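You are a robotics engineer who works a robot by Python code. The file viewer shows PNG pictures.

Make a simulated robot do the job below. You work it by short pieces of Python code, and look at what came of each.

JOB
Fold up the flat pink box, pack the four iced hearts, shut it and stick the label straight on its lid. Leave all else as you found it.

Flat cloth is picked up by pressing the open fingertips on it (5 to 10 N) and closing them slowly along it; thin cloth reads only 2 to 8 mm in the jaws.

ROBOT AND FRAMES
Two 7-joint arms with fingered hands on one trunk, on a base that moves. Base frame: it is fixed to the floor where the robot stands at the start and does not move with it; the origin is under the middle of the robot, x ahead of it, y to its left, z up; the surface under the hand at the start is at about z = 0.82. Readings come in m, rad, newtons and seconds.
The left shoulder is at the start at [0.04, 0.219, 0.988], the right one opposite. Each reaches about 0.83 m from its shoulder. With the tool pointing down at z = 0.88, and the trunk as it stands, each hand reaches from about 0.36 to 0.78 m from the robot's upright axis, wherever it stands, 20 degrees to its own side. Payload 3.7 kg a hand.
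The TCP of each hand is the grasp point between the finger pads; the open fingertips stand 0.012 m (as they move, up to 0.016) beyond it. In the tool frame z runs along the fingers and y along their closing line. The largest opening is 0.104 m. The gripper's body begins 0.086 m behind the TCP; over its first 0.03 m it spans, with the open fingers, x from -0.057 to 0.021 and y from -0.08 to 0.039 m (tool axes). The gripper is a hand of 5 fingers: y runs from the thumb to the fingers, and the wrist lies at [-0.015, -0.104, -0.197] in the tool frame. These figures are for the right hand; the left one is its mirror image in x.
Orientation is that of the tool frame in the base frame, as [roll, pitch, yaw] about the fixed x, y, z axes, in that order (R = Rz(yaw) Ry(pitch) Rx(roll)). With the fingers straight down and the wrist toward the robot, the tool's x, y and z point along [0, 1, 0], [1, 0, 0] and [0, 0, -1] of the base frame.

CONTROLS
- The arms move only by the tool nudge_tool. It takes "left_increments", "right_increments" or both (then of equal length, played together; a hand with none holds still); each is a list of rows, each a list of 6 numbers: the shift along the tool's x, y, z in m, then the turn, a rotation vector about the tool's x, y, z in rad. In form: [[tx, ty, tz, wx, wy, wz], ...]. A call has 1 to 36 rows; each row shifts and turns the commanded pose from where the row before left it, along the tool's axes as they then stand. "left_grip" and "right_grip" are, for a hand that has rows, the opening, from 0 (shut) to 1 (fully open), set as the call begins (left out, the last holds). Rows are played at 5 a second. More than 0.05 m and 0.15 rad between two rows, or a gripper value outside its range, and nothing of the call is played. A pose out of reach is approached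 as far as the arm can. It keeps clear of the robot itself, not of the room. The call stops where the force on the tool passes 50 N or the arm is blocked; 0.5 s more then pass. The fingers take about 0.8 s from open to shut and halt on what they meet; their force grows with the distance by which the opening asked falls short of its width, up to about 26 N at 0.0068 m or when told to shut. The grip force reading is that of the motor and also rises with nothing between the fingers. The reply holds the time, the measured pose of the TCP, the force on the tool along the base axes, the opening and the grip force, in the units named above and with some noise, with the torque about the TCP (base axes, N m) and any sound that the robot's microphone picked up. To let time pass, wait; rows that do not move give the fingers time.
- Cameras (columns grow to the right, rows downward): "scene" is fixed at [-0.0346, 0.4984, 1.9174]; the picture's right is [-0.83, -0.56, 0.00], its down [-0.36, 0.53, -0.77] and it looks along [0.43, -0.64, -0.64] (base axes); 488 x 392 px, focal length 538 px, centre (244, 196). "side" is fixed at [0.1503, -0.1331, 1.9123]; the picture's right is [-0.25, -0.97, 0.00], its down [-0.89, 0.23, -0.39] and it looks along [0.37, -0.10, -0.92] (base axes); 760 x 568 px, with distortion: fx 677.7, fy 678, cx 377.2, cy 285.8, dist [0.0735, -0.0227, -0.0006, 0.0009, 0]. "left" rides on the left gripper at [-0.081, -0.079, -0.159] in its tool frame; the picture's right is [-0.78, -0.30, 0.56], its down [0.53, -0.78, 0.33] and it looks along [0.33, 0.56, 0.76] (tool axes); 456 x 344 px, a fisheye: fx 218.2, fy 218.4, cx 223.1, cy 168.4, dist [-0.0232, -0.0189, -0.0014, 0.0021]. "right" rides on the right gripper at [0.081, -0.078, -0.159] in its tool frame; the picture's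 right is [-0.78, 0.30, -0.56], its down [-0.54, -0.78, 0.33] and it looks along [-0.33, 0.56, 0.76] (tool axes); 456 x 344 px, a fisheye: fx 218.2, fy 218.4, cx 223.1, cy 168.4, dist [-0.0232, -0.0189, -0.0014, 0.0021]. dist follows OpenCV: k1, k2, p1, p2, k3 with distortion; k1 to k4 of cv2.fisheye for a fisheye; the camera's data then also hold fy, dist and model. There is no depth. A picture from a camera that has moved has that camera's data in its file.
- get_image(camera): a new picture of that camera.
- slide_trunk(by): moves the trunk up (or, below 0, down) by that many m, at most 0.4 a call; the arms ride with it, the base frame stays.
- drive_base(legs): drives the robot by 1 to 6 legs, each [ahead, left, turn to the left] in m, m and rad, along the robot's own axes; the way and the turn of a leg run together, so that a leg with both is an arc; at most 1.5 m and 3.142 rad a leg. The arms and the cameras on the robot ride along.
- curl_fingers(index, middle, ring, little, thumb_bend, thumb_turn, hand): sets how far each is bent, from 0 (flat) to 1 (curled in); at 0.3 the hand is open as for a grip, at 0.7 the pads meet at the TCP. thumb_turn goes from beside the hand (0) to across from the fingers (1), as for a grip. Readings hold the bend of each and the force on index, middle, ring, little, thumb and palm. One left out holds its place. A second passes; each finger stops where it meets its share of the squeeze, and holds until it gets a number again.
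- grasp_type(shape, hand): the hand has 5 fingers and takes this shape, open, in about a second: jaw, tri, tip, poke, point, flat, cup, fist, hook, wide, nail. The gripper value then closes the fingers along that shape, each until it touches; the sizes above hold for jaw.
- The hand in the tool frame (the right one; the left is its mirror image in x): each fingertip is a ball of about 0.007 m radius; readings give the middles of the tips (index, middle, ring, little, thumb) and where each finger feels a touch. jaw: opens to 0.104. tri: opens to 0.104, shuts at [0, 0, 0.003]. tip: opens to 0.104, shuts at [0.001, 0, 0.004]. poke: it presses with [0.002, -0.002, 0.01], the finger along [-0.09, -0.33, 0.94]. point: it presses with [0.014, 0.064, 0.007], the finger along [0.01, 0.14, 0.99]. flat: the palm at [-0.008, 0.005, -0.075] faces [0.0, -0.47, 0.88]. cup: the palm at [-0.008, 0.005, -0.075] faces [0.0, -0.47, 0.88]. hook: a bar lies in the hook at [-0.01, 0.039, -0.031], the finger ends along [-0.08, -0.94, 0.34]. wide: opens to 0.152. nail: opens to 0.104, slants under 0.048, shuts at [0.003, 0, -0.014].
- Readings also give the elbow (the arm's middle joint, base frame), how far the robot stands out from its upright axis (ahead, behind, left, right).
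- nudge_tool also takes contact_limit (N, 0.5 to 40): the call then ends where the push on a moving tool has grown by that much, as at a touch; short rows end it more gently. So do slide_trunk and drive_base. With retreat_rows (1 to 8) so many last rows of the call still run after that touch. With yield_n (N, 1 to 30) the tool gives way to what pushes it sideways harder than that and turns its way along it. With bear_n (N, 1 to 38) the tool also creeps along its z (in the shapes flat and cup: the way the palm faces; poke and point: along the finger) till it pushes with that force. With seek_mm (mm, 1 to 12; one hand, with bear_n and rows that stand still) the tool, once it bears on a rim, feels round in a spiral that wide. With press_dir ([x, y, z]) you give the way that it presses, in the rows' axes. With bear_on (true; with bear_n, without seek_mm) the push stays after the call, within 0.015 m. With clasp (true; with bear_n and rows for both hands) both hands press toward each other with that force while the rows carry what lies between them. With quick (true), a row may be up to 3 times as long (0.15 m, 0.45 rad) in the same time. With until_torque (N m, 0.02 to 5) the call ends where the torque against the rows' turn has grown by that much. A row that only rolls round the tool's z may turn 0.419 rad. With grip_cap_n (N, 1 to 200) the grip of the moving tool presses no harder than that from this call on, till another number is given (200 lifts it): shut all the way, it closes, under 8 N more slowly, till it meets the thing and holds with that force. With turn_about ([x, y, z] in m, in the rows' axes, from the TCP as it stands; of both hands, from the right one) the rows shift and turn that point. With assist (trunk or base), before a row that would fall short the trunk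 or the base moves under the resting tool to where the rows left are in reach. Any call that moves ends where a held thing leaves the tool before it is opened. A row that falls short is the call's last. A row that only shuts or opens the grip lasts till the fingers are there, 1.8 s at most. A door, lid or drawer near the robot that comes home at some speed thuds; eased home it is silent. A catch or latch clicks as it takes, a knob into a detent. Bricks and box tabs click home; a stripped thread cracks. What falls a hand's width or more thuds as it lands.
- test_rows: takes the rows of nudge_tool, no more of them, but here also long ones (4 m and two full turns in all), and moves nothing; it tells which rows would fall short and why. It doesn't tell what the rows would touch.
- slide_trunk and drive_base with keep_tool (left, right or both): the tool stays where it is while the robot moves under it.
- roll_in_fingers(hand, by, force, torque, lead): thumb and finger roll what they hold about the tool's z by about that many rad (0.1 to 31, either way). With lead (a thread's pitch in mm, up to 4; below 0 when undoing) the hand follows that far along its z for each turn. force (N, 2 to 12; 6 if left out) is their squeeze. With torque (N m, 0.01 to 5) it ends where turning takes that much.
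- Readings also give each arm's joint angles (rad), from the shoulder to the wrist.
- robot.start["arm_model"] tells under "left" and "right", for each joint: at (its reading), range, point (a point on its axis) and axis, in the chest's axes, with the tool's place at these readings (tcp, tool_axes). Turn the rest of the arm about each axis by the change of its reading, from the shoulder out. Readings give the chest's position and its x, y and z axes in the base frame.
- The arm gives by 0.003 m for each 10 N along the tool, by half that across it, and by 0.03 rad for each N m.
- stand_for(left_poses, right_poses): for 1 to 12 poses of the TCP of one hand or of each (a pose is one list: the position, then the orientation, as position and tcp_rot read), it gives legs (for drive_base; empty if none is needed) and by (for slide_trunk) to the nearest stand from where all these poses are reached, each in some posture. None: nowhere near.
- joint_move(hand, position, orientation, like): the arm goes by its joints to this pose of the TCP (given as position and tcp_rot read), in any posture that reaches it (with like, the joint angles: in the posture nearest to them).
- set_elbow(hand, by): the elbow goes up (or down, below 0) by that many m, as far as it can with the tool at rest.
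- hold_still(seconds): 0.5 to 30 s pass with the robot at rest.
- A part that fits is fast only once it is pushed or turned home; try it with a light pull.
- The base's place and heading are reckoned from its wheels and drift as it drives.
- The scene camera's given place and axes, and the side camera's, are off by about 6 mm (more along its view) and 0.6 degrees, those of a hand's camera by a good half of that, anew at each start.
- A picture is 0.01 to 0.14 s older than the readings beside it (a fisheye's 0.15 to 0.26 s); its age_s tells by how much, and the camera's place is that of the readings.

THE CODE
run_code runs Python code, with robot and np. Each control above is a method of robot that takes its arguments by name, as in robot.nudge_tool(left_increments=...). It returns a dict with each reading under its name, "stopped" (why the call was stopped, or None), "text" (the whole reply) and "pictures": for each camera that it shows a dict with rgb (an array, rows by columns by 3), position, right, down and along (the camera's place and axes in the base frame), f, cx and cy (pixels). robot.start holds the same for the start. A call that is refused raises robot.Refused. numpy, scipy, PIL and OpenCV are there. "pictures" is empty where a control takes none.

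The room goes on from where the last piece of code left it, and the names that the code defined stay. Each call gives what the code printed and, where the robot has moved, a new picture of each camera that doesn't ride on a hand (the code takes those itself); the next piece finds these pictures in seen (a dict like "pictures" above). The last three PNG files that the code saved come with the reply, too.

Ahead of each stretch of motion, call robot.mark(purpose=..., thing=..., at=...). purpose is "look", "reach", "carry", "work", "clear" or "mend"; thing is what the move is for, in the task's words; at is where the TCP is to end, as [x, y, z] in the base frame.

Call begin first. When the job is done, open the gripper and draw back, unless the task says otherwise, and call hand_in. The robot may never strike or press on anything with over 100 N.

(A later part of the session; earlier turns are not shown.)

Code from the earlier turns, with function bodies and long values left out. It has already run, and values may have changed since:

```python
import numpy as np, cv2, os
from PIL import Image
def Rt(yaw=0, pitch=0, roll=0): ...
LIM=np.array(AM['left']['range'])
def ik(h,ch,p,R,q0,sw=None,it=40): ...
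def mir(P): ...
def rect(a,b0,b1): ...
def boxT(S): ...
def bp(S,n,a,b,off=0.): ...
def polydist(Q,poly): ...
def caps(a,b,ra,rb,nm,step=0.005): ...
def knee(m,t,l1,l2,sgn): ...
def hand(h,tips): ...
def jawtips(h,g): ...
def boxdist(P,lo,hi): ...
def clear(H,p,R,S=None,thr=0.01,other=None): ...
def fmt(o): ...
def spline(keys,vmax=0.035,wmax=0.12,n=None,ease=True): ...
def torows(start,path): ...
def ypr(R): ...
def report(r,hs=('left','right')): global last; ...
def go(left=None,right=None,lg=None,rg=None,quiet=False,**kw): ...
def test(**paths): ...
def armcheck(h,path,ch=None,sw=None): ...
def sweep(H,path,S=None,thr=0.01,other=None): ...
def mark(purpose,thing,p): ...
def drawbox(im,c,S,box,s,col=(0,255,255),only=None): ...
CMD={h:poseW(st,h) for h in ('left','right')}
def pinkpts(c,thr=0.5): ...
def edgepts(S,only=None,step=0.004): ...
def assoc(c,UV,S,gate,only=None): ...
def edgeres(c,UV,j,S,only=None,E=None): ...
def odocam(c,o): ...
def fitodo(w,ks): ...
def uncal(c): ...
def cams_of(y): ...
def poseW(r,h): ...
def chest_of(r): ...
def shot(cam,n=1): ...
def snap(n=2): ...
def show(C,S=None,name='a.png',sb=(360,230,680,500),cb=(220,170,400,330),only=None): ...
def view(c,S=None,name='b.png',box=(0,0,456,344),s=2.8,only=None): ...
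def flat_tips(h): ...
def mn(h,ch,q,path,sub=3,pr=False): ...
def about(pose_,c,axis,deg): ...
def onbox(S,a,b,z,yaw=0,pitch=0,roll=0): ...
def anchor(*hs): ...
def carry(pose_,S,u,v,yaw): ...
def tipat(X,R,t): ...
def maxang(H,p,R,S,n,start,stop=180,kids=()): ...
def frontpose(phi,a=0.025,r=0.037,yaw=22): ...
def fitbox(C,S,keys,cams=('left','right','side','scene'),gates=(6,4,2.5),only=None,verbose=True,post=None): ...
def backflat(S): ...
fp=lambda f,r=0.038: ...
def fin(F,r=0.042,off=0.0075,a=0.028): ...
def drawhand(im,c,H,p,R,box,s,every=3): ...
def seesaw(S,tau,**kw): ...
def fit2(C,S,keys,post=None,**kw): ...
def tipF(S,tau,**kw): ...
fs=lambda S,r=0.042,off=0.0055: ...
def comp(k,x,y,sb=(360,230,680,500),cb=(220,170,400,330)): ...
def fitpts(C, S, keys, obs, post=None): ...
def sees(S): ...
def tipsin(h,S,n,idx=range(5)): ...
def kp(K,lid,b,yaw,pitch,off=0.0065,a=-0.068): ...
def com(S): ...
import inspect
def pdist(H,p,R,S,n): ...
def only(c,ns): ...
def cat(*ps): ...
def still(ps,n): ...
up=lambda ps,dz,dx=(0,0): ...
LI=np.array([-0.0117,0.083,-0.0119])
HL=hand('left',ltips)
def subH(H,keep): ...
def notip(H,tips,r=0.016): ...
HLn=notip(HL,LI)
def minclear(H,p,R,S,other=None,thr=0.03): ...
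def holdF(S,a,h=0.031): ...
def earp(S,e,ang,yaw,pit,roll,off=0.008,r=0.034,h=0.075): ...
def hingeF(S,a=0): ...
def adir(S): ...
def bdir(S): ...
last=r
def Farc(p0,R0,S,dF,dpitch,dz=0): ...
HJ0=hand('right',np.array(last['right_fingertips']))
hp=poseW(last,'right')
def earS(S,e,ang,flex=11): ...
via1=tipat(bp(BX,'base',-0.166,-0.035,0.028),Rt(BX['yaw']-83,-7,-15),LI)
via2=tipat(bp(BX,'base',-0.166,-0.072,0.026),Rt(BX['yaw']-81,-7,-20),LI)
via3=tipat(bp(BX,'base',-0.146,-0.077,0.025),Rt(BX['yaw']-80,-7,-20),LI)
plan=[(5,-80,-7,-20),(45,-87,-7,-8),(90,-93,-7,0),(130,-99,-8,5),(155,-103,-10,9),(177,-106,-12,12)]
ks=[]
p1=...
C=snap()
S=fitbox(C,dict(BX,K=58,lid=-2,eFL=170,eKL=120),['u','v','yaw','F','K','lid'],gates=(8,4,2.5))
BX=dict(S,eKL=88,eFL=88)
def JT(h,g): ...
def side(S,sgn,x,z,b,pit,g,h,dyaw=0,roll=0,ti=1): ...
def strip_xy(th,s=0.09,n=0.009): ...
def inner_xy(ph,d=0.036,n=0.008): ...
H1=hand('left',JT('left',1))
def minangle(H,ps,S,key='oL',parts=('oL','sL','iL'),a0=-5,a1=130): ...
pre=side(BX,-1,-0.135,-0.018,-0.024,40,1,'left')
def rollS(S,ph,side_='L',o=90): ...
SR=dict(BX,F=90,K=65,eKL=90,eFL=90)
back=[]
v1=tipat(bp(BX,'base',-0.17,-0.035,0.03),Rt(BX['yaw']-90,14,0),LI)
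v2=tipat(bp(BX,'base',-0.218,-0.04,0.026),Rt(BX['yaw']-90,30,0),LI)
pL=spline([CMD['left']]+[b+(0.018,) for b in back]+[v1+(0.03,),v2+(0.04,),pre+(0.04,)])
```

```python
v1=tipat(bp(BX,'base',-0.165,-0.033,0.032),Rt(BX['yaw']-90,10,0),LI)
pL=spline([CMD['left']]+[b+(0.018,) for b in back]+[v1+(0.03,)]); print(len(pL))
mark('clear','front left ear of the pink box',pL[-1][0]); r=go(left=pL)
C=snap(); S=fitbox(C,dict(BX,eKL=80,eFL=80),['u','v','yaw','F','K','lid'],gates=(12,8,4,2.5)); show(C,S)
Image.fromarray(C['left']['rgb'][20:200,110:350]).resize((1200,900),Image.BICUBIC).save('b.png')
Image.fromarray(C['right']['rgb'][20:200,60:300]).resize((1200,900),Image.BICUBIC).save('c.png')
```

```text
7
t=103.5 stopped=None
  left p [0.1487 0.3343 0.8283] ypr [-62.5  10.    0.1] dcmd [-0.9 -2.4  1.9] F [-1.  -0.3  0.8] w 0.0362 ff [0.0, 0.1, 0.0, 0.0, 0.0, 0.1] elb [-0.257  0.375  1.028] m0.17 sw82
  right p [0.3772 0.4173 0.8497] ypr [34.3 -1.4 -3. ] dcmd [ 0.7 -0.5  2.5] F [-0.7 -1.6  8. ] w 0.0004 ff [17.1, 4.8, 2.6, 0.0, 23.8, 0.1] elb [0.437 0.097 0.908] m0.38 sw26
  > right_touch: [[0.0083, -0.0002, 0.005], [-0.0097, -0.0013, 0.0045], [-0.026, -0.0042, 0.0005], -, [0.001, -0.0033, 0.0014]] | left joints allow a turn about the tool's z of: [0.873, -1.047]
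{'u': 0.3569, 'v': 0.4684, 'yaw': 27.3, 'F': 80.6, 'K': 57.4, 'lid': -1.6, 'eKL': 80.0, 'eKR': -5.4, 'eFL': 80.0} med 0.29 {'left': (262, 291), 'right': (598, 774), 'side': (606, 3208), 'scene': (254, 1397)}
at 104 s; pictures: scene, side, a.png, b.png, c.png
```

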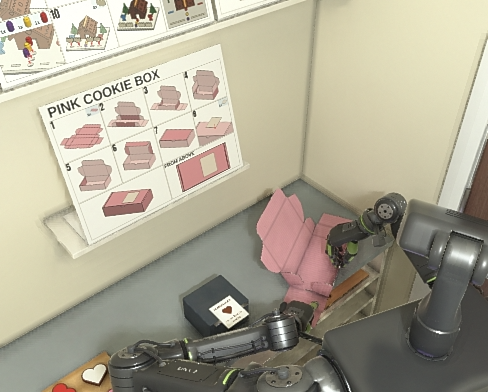

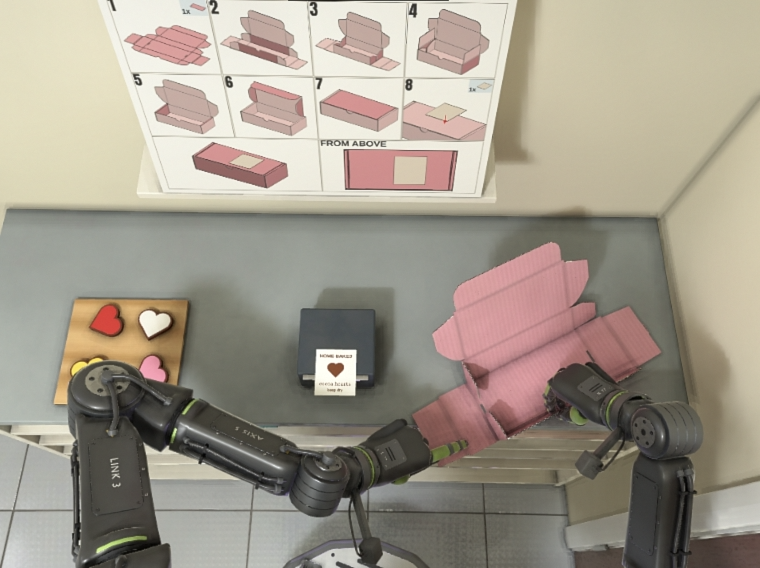

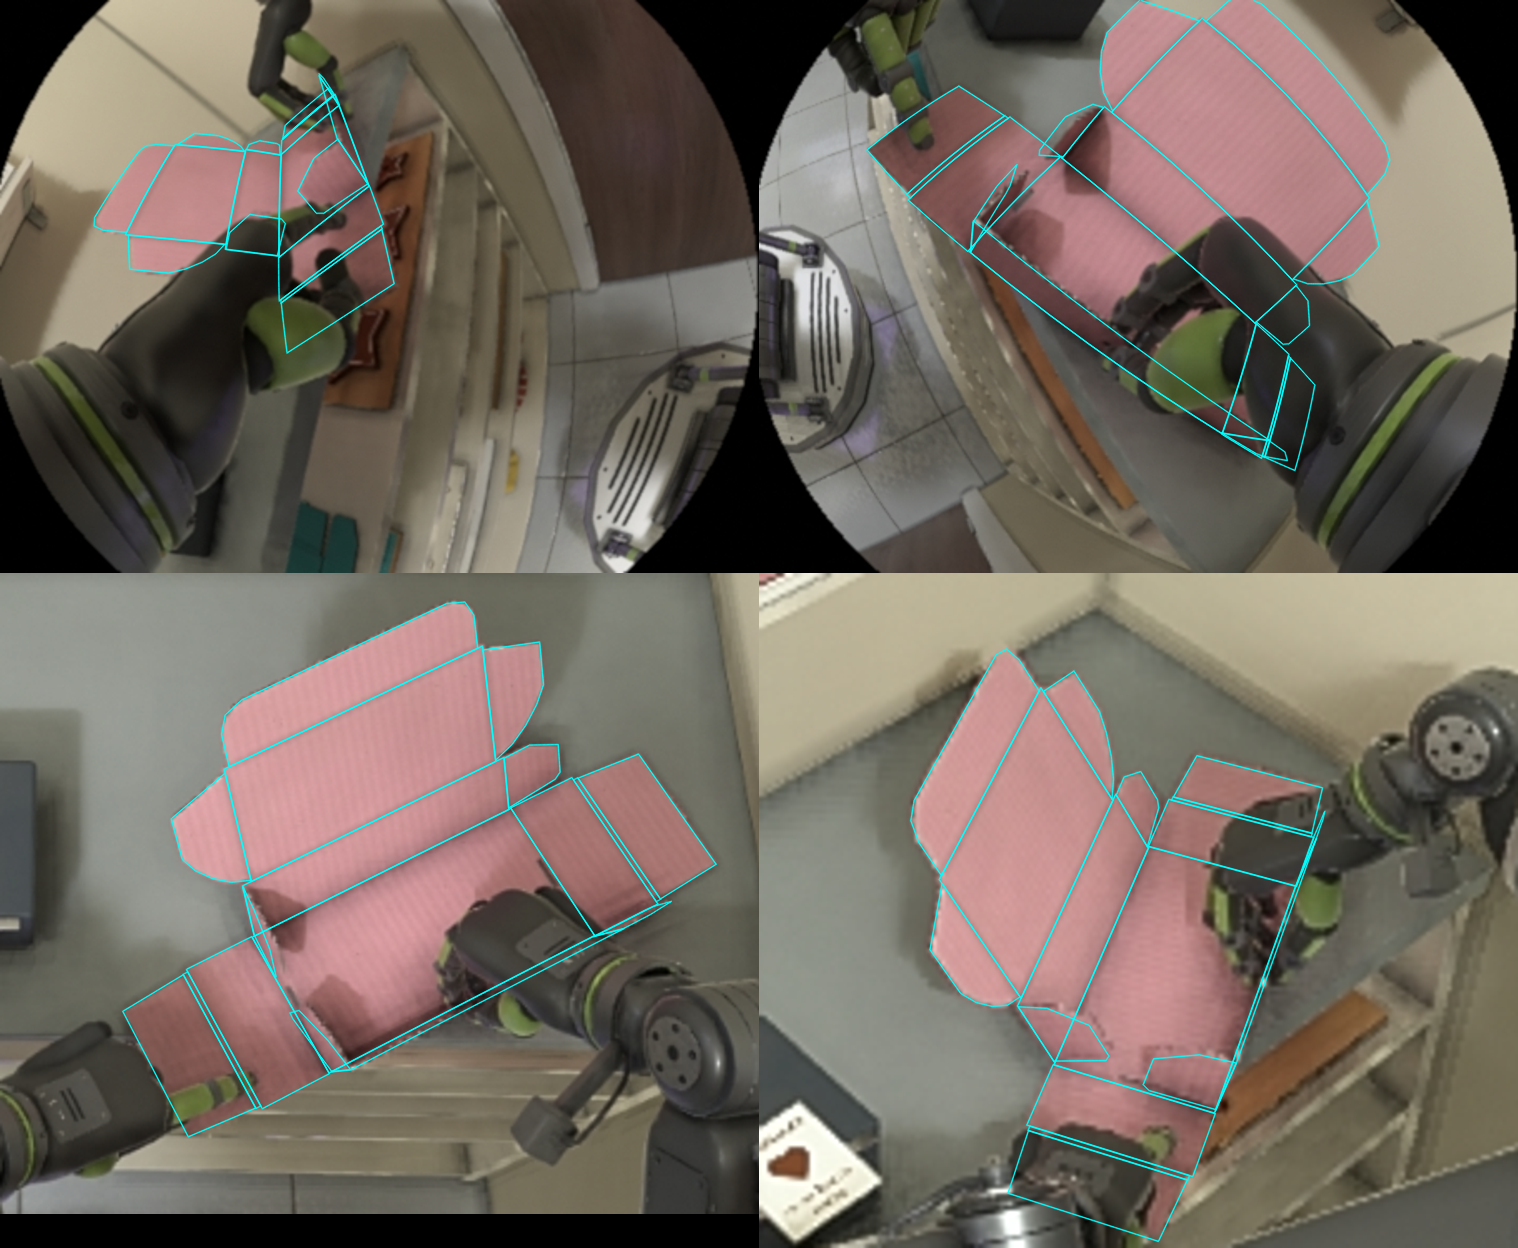

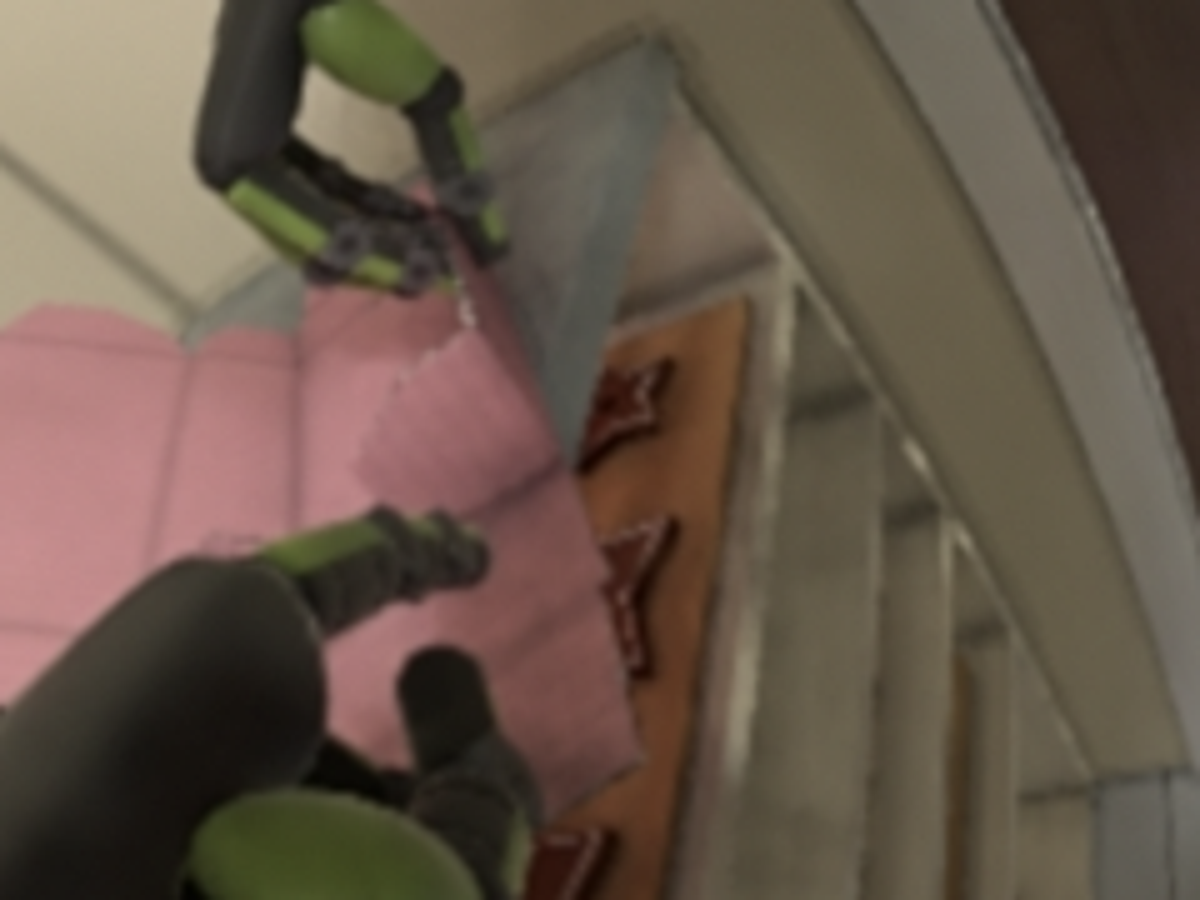

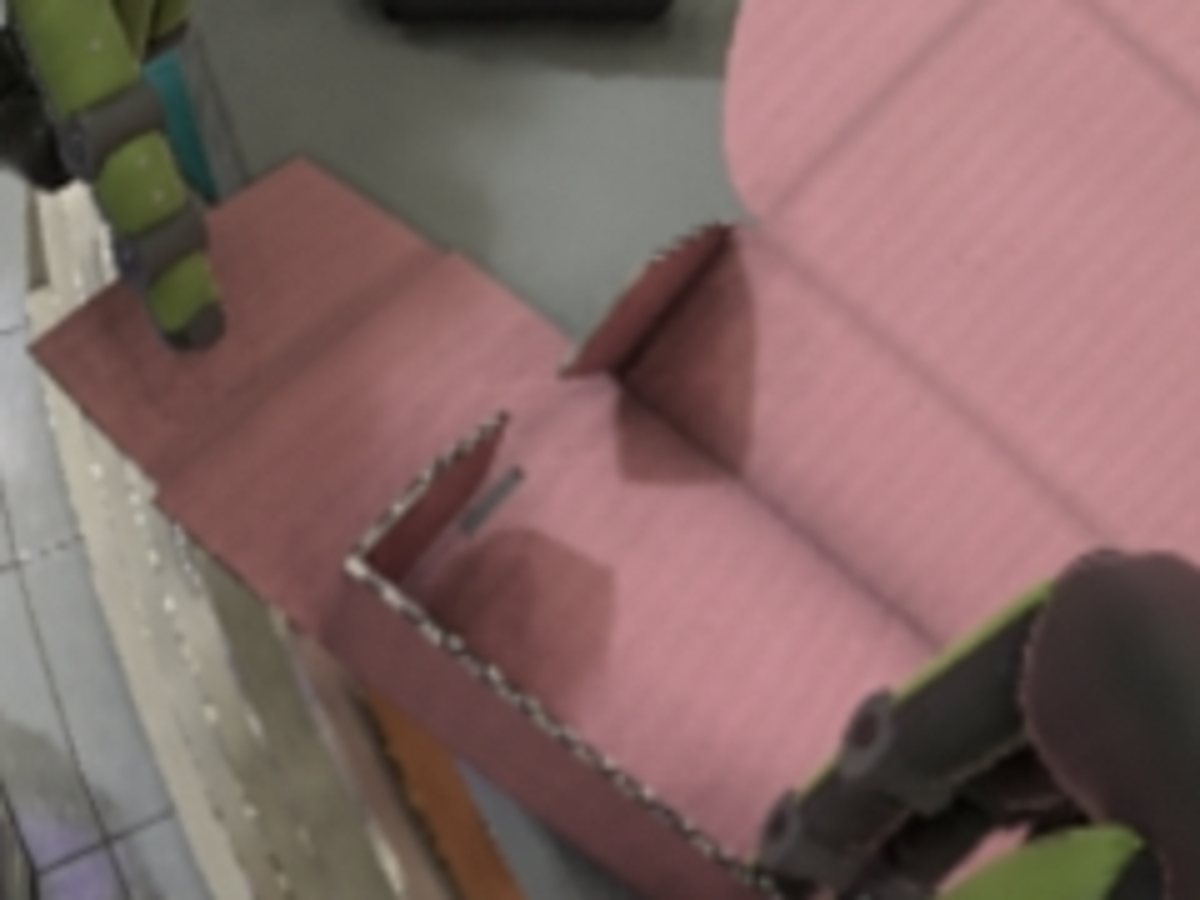

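```python
S=fitbox(C,dict(S,eKL=97,eFL=92),['u','v','yaw','F','K','lid','eKL','eFL'],gates=(3,2)); BX=dict(S); anchor('left')
print(last['left_joint angles'], LIM['left'] if isinstance(LIM,dict) else LIM)
def wingp(K,yaw,pit,roll=0,off=0.008,a=-0.116,b=0.138):
    S_=dict(BX,K=K); return tipat(bp(S_,'wL',a,b,-off),Rt(BX['yaw']+yaw,pit,roll),LI),S_
for K,off,yaw,pit,roll in ((57,0.02,-112,-5,10),(57,0.02,-112,0,20),(57,0.008,-112,0,20),(75,0.008,-108,0,12),(92,0.008,-104,0,8)):
    ps,S_=wingp(K,yaw,pit,roll,off); print(K,ps[0].round(3),fmt(clear(HL,*ps,S_,thr=0.015)))
```

```text
{'u': 0.3568, 'v': 0.4684, 'yaw': 27.3, 'F': 80.5, 'K': 57.3, 'lid': -1.4, 'eKL': 93.4, 'eKR': -5.4, 'eFL': 88.5} med 0.28 {'left': (260, 291), 'right': (573, 774), 'side': (555, 3208), 'scene': (252, 1397)}
[1.077, 0.749, -1.658, 2.342, 0.312, -1.045, 1.084] [[-1.1519  2.9671]
 [-0.4014  2.5656]
 [-2.5656  2.5656]
 [ 0.0349  2.5133]
 [-2.8623  2.8623]
 [-2.0071  2.0071]
 [-3.002   3.002 ]]
57 [0.116 0.521 0.875] ledge/wrist:13 wL/index:3 wL/index1:3
57 [0.117 0.517 0.866] disp/thumb:14 disp/thumb1:12 ledge/wrist:10 wL/index:9 wL/index1:9
57 [0.122 0.509 0.873] ledge/wrist:11 lid/index:13 wL/index:-3 wL/index1:-3
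75 [0.133 0.484 0.888] lid/index:13 wL/index:0 wL/index1:3
92 [0.144 0.457 0.894] lid/index:13 wL/index:0 wL/index1:9
at 104 s; pictures: none, as the robot has not moved
```

```python
def kback(K,yaw,pit,roll=0,off=0.008,a=-0.095,b=0.088):
    S_=dict(BX,K=K); return tipat(bp(S_,'K',a,b,-off),Rt(BX['yaw']+yaw,pit,roll),LI),S_
def Kof(ps,H=HL):
    for K in np.arange(110,50,-1.0):
        c=only(clear(H,*ps,dict(BX,K=K),thr=0.0005),('K','lid','wL','tuck'))
        if c: return K+1,list(c)
    return None
for K,off,a,yaw,pit,roll in ((57,0.012,-0.15,-100,-12,10),(57,0.012,-0.125,-104,-10,12),(57,0.008,-0.1,-104,-6,12),(75,0.008,-0.095,-102,-4,8),(92,0.008,-0.095,-98,-3,4)):
    ps,S_=kback(K,yaw,pit,roll,off,a); print(K,ps[0].round(3),Kof(ps),fmt(clear(HL,*ps,S_,thr=0.015)))
```

```text
57 [0.103 0.459 0.848] None disp/little:1 disp/little1:4 disp/middle:8 disp/ring:2 disp/ring1:8 disp/thumb:3 disp/thumb1:-0
57 [0.124 0.476 0.845] None wL/index:1 wL/index1:1 wL/middle1:12 wL/palm:13
57 [0.148 0.483 0.841] (np.float64(66.0), [('wL', 'palm'), ('wL', 'index1'), ('wL', 'index')]) K/index:-3 K/index1:13 eKL/index:-3 eKL/index1:14 lid/index:2 lid/index1:9 wL/index:-10 wL/index1:-10 wL/middle1:3 wL/palm:-7 wL/thumb:8
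75 [0.157 0.474 0.846] (np.float64(77.0), [('wL', 'index1'), ('wL', 'index')]) K/index:-0 K/index1:14 eKL/index:-0 eKL/index1:14 lid/index:1 lid/index1:8 wL/index:-2 wL/index1:-2 wL/palm:1 wL/thumb:12
92 [0.163 0.459 0.849] (np.float64(93.0), [('K', 'index')]) K/index:0 eKL/index:2 lid/index:3 lid/index1:12 wL/index:3 wL/index1:5 wL/palm:14
at 104 s; pictures: none, as the robot has not moved
```

```python
def Lp(a,b,z,yaw,pit,roll=0): return tipat(bp(BX,'base',a,b,z),Rt(BX['yaw']+yaw,pit,roll),LI)
w0=wingp(57,-104,-4,16,0.018,a=-0.122,b=0.136)[0]; w1=wingp(68,-103,-4,13,0.008,a=-0.118,b=0.136)[0]; w2=wingp(80,-101,-3,9,0.008,a=-0.118,b=0.136)[0]; w3=wingp(92,-99,-2,6,0.008,a=-0.118,b=0.136)[0]
w4=wingp(78,-100,-2,8,0.008,a=-0.12,b=0.136)[0]; w5=wingp(68,-100,-3,8,0.009,a=-0.128,b=0.136)[0]
keys=[CMD['left'],Lp(-0.166,0.03,0.058,-95,2,6)+(0.04,),Lp(-0.163,0.10,0.072,-101,-5,14)+(0.035,),Lp(-0.148,0.117,0.068,-103,-5,16)+(0.02,),w0+(0.018,),w1+(0.016,),w2+(0.016,),w3+(0.012,)]
pA=spline(keys)
pre=side(BX,-1,-0.142,-0.018,-0.024,38,1,'left')
keys2=[w3,w4+(0.014,),w5+(0.012,),Lp(-0.16,0.088,0.078,-97,-2,6)+(0.025,),Lp(-0.195,0.02,0.06,-93,10,2)+(0.045,),Lp(-0.228,-0.032,0.034,-90,28,0)+(0.045,),pre+(0.04,)]
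pB=spline(keys2); print(len(pA),len(pB))
sweep(HL,pA[:7],BX,thr=0.02); sweep(HL,pB[3:],dict(BX,K=72),thr=0.02)
print([Kof(q) for q in pA]); print([Kof(q) for q in pB[:6]])
armcheck('left',pA+pB); test(left=pA+pB)
```

```text
13 12
clear(7 rows): disp/little:2@6 disp/little1:2@6 disp/middle:3@4 disp/middle1:3@4 disp/ring:-1@5 disp/ring1:-1@5 disp/thumb:16@6 disp/thumb1:14@6 label/little:16@3 label/little1:16@3 label/ring:14@4 label/ring1:14@4 wL/index:8@6 wL/index1:8@6
clear(9 rows): disp/little:12@2 disp/little1:12@2 disp/middle:12@1 disp/middle1:12@1 disp/ring:4@2 disp/ring1:4@2 label/little:10@3 label/little1:11@3 label/ring:19@2 label/ring1:19@2 wL/index:7@0 wL/index1:9@0
[None, None, None, None, None, None, (np.float64(53.0), [('wL', 'index')]), (np.float64(57.0), [('wL', 'index1'), ('wL', 'index')]), (np.float64(65.0), [('wL', 'index1'), ('wL', 'index')]), (np.float64(74.0), [('wL', 'index1'), ('wL', 'index')]), (np.float64(82.0), [('wL', 'index')]), (np.float64(90.0), [('wL', 'index')]), (np.float64(93.0), [('wL', 'index')])]
[(np.float64(88.0), [('wL', 'index')]), (np.float64(80.0), [('wL', 'index1'), ('wL', 'index')]), (np.float64(74.0), [('wL', 'index1'), ('wL', 'index')]), (np.float64(69.0), [('wL', 'index')]), None, None]
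left ik err 0.000 margin 0.09 elbow u max -0.242 [ 0.44  0.96 -1.6   2.2  -1.09 -0.66  1.74]
test: every row is in reach
left fingertips at the last pose, as now bent (base frame): [[0.266, -0.243, 0.83], [0.266, -0.142, 0.809], [0.279, -0.132, 0.812], [0.289, -0.128, 0.815], [0.256, -0.194, 0.819]]
at 104 s; pictures: scene, side
```

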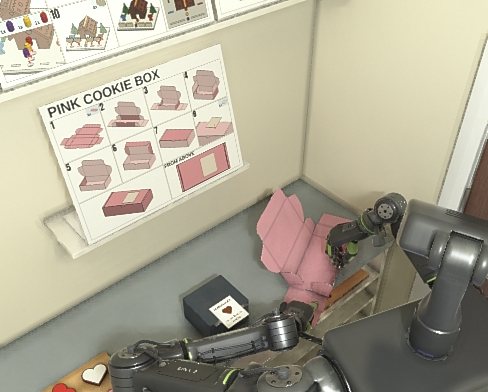

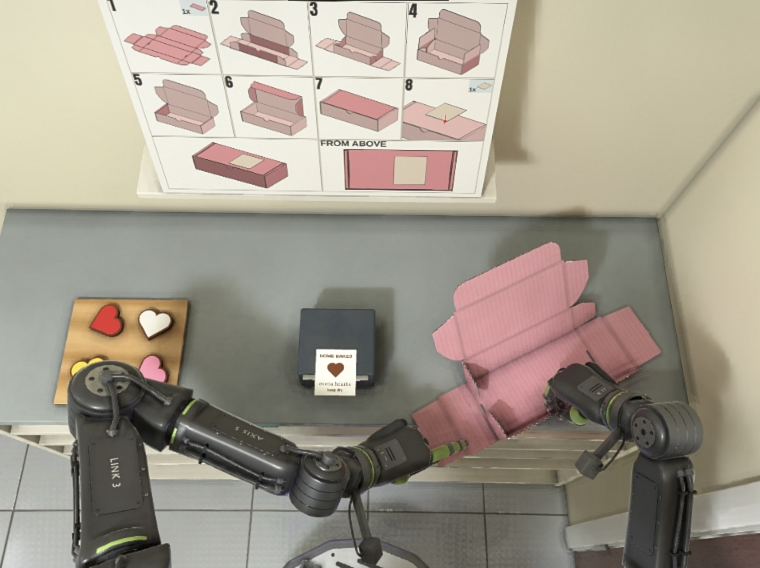

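```python
bb=0.152
w0=wingp(57,-99,-8,10,0.018,a=-0.128,b=bb)[0]; w1=wingp(68,-99,-7,9,0.008,a=-0.124,b=bb)[0]; w2=wingp(80,-98,-5,7,0.008,a=-0.122,b=bb)[0]; w3=wingp(92,-97,-3,5,0.008,a=-0.122,b=bb)[0]
w4=wingp(78,-98,-4,6,0.008,a=-0.124,b=bb)[0]; w5=wingp(68,-98,-5,6,0.009,a=-0.132,b=bb)[0]
keys=[CMD['left'],Lp(-0.164,0.025,0.072,-93,0,4)+(0.04,),Lp(-0.163,0.10,0.09,-97,-8,9)+(0.035,),Lp(-0.152,0.126,0.085,-99,-9,10)+(0.02,),w0+(0.018,),w1+(0.018,),w2+(0.018,),w3+(0.014,)]
pA=spline(keys)
keys2=[w3,w4+(0.016,),w5+(0.014,),Lp(-0.162,0.092,0.096,-96,-5,5)+(0.025,),Lp(-0.192,0.015,0.075,-92,8,2)+(0.045,),Lp(-0.228,-0.034,0.036,-90,27,0)+(0.045,),pre+(0.04,)]
pB=spline(keys2); print(len(pA),len(pB))
sweep(HL,pA[:8],BX,thr=0.025); sweep(HL,pB[3:],dict(BX,K=72),thr=0.025)
print([Kof(q) for q in pA]); print([Kof(q) for q in pB[:6]])
armcheck('left',pA+pB)
```

```text
14 12
clear(8 rows): disp/little:24@7 disp/little1:24@7 disp/middle:17@7 disp/middle1:17@7 disp/ring:17@7 disp/ring1:17@7 wL/index:7@7 wL/index1:9@7
clear(9 rows): disp/ring:24@2 disp/ring1:24@2 iL/index:23@8 label/little:22@3 label/little1:22@3 wL/index:8@0 wL/index1:13@0
[None, None, None, None, None, None, None, (np.float64(54.0), [('wL', 'index')]), (np.float64(60.0), [('wL', 'index1'), ('wL', 'index')]), (np.float64(68.0), [('wL', 'index1'), ('wL', 'index')]), (np.float64(75.0), [('wL', 'index1'), ('wL', 'index')]), (np.float64(82.0), [('wL', 'index1'), ('wL', 'index')]), (np.float64(89.0), [('wL', 'index')]), (np.float64(93.0), [('wL', 'index')])]
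[(np.float64(88.0), [('wL', 'index')]), (np.float64(80.0), [('wL', 'index1'), ('wL', 'index')]), (np.float64(74.0), [('wL', 'index1'), ('wL', 'index')]), (np.float64(68.0), [('wL', 'index')]), None, None]
left ik err 0.000 margin 0.06 elbow u max -0.248 [ 0.44  0.96 -1.6   2.2  -1.09 -0.66  1.74]
at 104 s; pictures: none, as the robot has not moved
```

```python
mark('work','back wall of the pink box',pA[-1][0]); r=go(left=pA)
C1=snap(1); S=fitbox(C1,dict(BX,K=90),['u','v','yaw','F','K','lid','wL'],gates=(10,6,4,2.5))
if r['stopped'] is None:
    mark('reach','left side wall of the pink box',pB[-1][0]); r=go(left=pB)
C=snap(); S=fitbox(C,dict(BX,K=70),['u','v','yaw','F','K','lid'],gates=(14,8,4,2.5)); show(C,S)
```

```text
t=106.8 stopped=None
  left p [0.1425 0.4441 0.9142] ypr [-69.9  -2.7   5.1] dcmd [ 2.5 -0.5  1.6] F [-0.3  0.7 -0.3] w 0.0362 ff [0.3, 0.1, 0.1, 0.0, 0.1, 0.1] elb [-0.251  0.402  1.135] m0.58 sw92
  right p [0.3771 0.4174 0.8497] ypr [34.2 -1.5 -2.9] dcmd [ 0.6 -0.4  2.5] F [ 0.1 -1.2  7.4] w 0.0004 ff [17.0, 4.6, 2.6, 0.0, 23.8, 0.0] elb [0.437 0.097 0.908] m0.38 sw26
  > left_touch: [[-0.0184, 0.0842, -0.011], -, -, -, -] | right_touch: [[0.0085, -0.0004, 0.0043], [-0.0095, -0.0022, 0.0036], [-0.0267, -0.0031, 0.0004], -, [0.0007, -0.0033, 0.0009]] | left joints allow a turn about the tool's z of: [3.142, -3.142]
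{'u': 0.3565, 'v': 0.4681, 'yaw': 27.4, 'F': 81.4, 'K': 91.4, 'lid': -0.6, 'eKL': 93.4, 'eKR': -5.4, 'eFL': 88.5, 'wL': 1.7} med 0.36 {'left': (464, 479), 'right': (512, 680), 'side': (500, 3115), 'scene': (255, 1421)}
t=110.4 stopped=None
  left p [0.1124 0.3017 0.7686] ypr [-62.9  38.3   0.2] dcmd [ 3.   0.4 -0.8] F [-0.8 -0.2  0.2] w 0.0362 ff [0.0, 0.0, 0.1, 0.1, 0.0, 0.0] elb [-0.354  0.246  0.96 ] m0.32 sw77
  right p [0.3771 0.4179 0.85  ] ypr [34.5 -1.4 -3. ] dcmd [0.5 0.1 2.8] F [-0.6 -1.   7.2] w 0.0004 ff [16.5, 4.7, 2.2, 0.2, 23.1, 0.0] elb [0.437 0.097 0.908] m0.38 sw26
  > right_touch: [[0.0057, 0.0002, 0.0046], [-0.0109, -0.0013, 0.0036], [-0.0272, -0.0044, -0.0003], -, [0.0002, -0.0032, 0.0015]] | left joints allow a turn about the tool's z of: [4.887, -2.618]
{'u': 0.3562, 'v': 0.469, 'yaw': 27.3, 'F': 81.4, 'K': 74.3, 'lid': -2.5, 'eKL': 93.4, 'eKR': -5.4, 'eFL': 88.5} med 0.38 {'left': (184, 473), 'right': (631, 804), 'side': (575, 3184), 'scene': (275, 1395)}
at 110 s; pictures: scene, side, a.png
```

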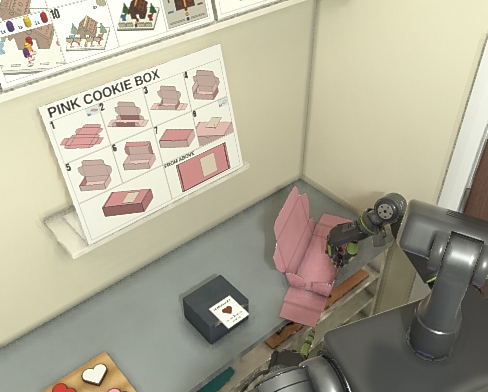

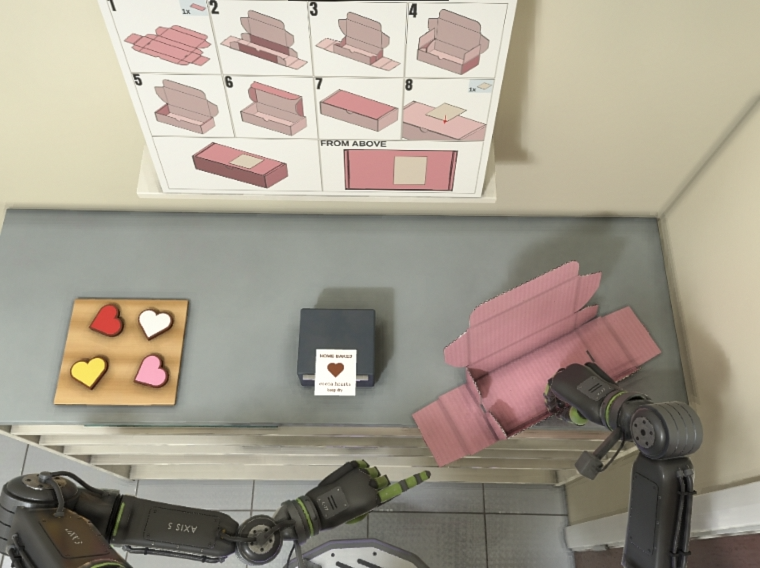

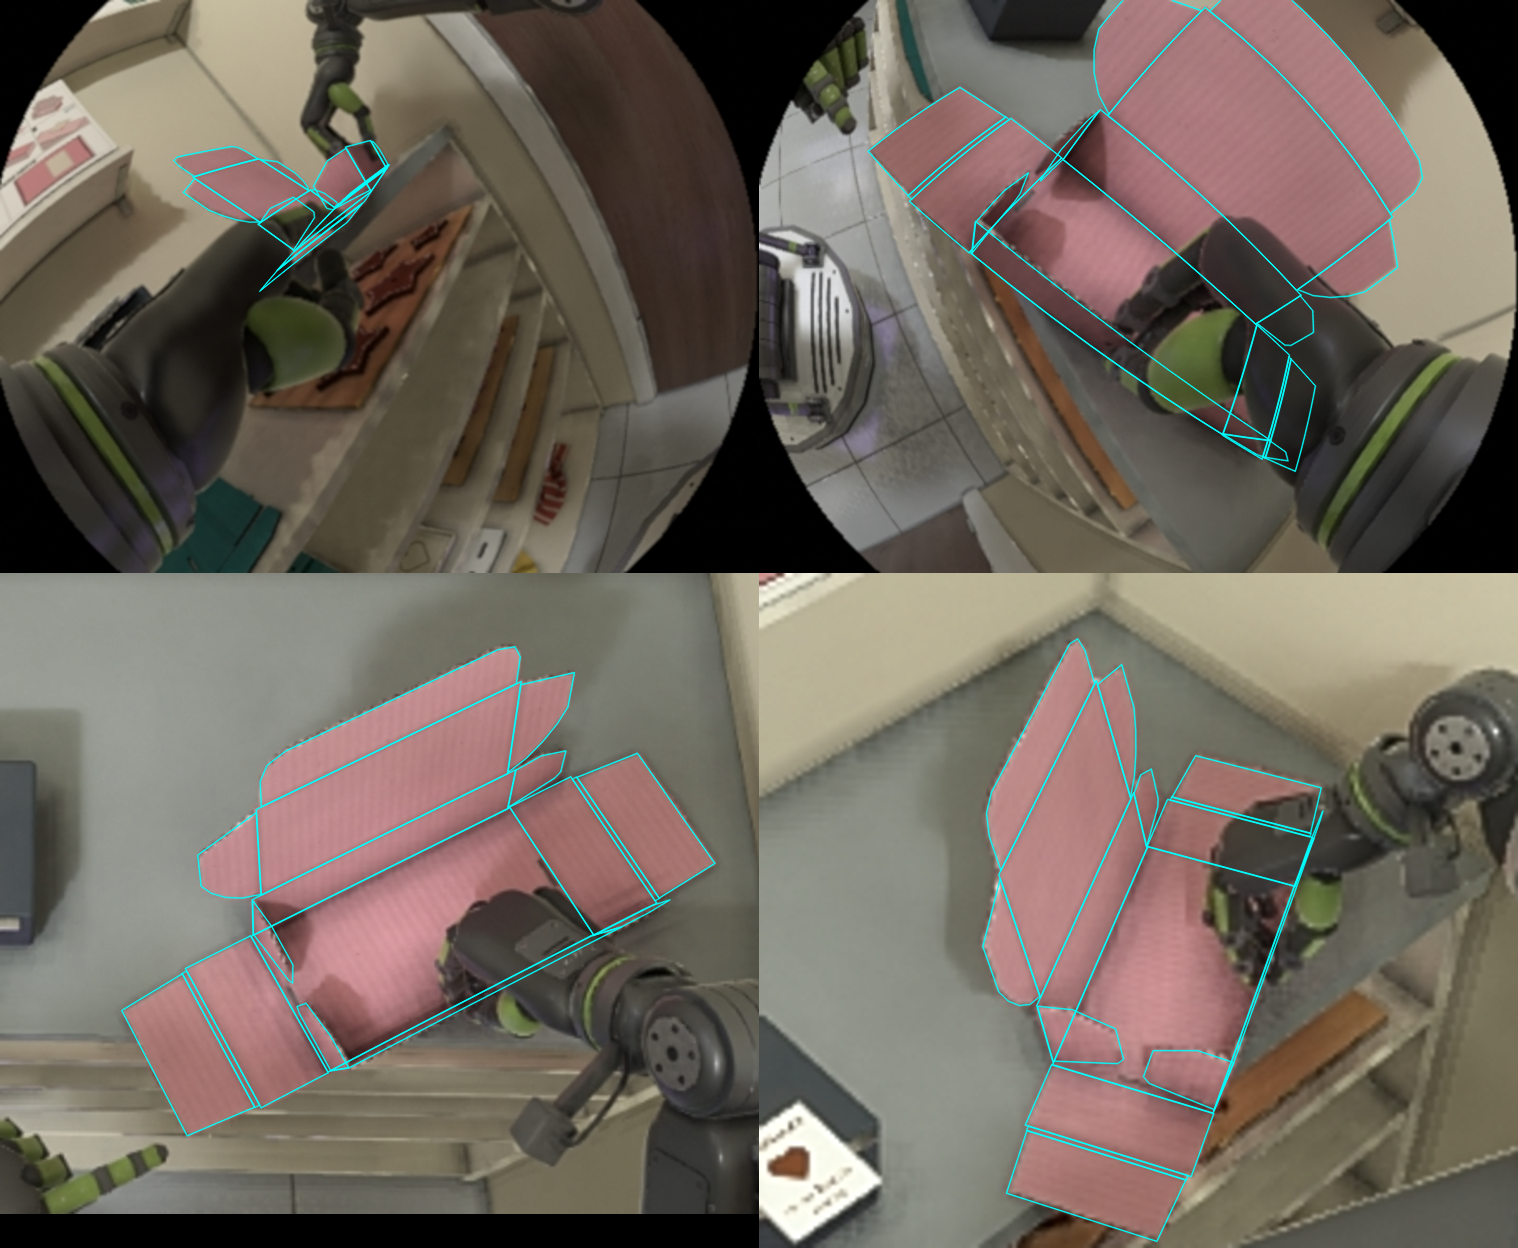

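```python
BX=dict(S); mark('reach','left side wall of the pink box',CMD['left'][0])
r=robot.grasp_type(shape='jaw',hand='left'); last=r; report(r); print(r['left_fingertips'], r['left_joint angles'])
anchor('left','right')
pts=[((-0.108,-0.027),-0.024,39),((-0.095,-0.022),-0.024,39),((-0.093,0.0),-0.024,38),(strip_xy(20),-0.02,36),(strip_xy(35),-0.012,33),(strip_xy(48),-0.006,31)]
ks=[side(BX,-1,x,z,b,pit,1,'left') for (x,z),b,pit in pts]
p1=spline([CMD['left']]+ks,vmax=0.022); print(len(p1))
def gpath(S,sgn,h,rows): return [side(S,sgn,x,z,b,pit,g,h) for (x,z),b,pit,g in rows]
p2=gpath(BX,-1,'left',[(strip_xy(54),-0.004,30,0.85),(strip_xy(62),-0.002,29,0.6),(strip_xy(69),0.0,28,0.38),(strip_xy(75),0.002,27,0.32),(strip_xy(81),0.003,26,0.32)])
sweep(H1,p1[:3],BX,thr=0.012)
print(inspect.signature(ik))
for k in range(0,len(p1+p2),2): armcheck('left',(p1+p2)[:k+1])
test(left=p1+p2)
```

```text
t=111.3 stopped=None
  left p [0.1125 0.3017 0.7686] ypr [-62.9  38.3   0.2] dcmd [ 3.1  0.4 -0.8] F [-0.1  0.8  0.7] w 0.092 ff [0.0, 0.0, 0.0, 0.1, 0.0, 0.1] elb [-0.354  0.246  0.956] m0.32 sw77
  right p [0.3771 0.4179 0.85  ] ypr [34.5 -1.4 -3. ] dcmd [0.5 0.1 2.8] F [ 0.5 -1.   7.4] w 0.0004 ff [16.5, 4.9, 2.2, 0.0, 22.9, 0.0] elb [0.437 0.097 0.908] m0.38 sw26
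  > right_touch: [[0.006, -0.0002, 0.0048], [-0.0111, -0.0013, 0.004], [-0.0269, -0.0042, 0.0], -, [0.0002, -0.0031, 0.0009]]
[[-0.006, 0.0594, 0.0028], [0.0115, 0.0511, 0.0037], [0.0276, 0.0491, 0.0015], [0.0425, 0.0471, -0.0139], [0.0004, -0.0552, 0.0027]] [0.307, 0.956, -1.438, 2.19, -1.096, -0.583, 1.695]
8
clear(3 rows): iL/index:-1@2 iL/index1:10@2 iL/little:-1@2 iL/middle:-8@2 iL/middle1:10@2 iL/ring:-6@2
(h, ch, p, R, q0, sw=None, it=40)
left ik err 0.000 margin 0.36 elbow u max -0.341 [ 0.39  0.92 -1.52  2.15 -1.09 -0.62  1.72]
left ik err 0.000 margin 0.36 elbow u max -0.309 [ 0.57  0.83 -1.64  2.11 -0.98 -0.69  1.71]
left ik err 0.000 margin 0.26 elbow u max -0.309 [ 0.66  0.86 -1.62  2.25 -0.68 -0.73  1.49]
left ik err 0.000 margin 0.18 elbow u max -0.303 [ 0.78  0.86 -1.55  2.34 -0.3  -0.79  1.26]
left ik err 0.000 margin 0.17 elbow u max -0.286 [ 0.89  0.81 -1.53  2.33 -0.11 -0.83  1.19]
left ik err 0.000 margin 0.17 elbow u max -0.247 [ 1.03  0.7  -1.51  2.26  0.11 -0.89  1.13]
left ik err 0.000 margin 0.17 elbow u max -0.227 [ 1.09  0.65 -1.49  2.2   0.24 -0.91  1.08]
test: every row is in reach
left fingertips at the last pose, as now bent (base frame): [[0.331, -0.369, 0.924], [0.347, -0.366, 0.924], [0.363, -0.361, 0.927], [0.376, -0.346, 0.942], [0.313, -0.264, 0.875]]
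at 112 s; pictures: scene, side
```

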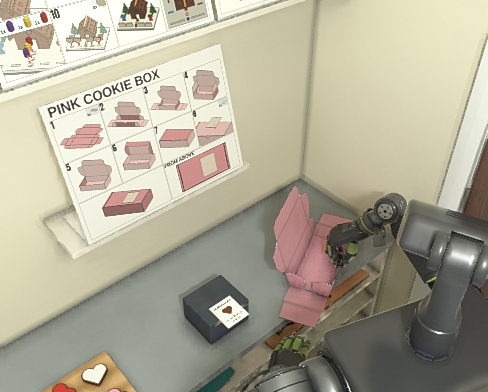

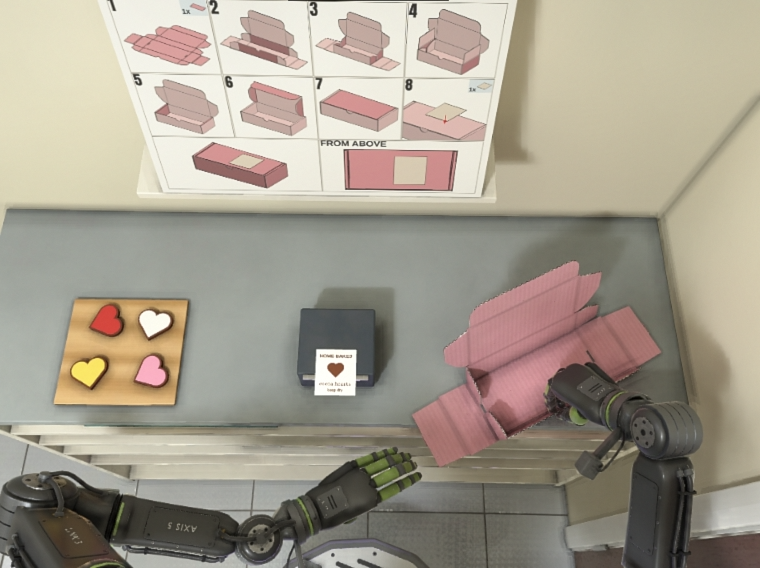

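```python
pts=[((-0.116,-0.034),-0.024,39),((-0.098,-0.034),-0.024,39),((-0.094,-0.014),-0.024,39),((-0.092,0.006),-0.023,38),(strip_xy(22),-0.019,36),(strip_xy(35),-0.012,33),(strip_xy(48),-0.006,31)]
ks=[side(BX,-1,x,z,b,pit,1,'left') for (x,z),b,pit in pts]
p1=spline([CMD['left']]+ks,vmax=0.02); print(len(p1)); print([minangle(H1,q,BX,a1=70)[0] for q in p1]); sweep(H1,p1,dict(BX,oL=60),thr=0.012)
pr0=CMD['right']; pr1=Farc(*pr0,BX,9.5,11,0.0)
pR=cat(spline([pr0,pr1],n=4),still(pr1,len(p1)-4))
mark('work','left side wall of the pink box',p1[-1][0]); r=go(left=p1,right=pR,lg=1)
C=snap(); S=fitbox(C,dict(BX,oL=53,F=90),['u','v','yaw','F','K','oL','sL'],gates=(14,8,4,2.5)); show(C,S)
```

```text
9
[-5, -5, np.float64(2.0), np.float64(14.0), np.float64(22.0), np.float64(31.0), np.float64(39.0), np.float64(48.0), np.float64(52.0)]
clear(9 rows): 
t=115.1 stopped=None
  left p [0.1631 0.3511 0.853 ] ypr [-62.7  31.   -0.2] dcmd [-1.   0.4 -1.5] F [-0.9 -0.  -1.3] w 0.0952 ff [0.0, 0.4, 0.0, 0.1, 0.1, 0.1] elb [-0.302  0.334  0.992] m0.17 sw77
  right p [0.3736 0.4215 0.8511] ypr [ 33.7 -12.6  -4.2] dcmd [-1.3 -0.6  3.2] F [-1.5  0.1  8.5] w 0.0004 ff [17.2, 4.3, 2.7, 0.0, 23.2, 0.1] elb [0.436 0.134 0.93 ] m0.25 sw28
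  > left_touch: [-, [0.0108, 0.0725, -0.0121], -, -, -] | right_touch: [[0.0058, 0.001, 0.0035], [-0.0098, -0.0007, 0.0046], [-0.0258, -0.0044, 0.001], -, [-0.0005, -0.0025, 0.0014]] | left joints allow a turn about the tool's z of: [3.316, -1.745] | right joints allow a turn about the tool's z of: [1.396, -1.396]
{'u': 0.357, 'v': 0.4697, 'yaw': 27.3, 'F': 91.6, 'K': 74.0, 'lid': -2.5, 'eKL': 93.4, 'eKR': -5.4, 'eFL': 88.5, 'oL': 45.5, 'sL': 15.6} med 0.38 {'left': (173, 465), 'right': (558, 727), 'side': (479, 3107), 'scene': (223, 1294)}
at 117 s; pictures: scene, side, a.png
```

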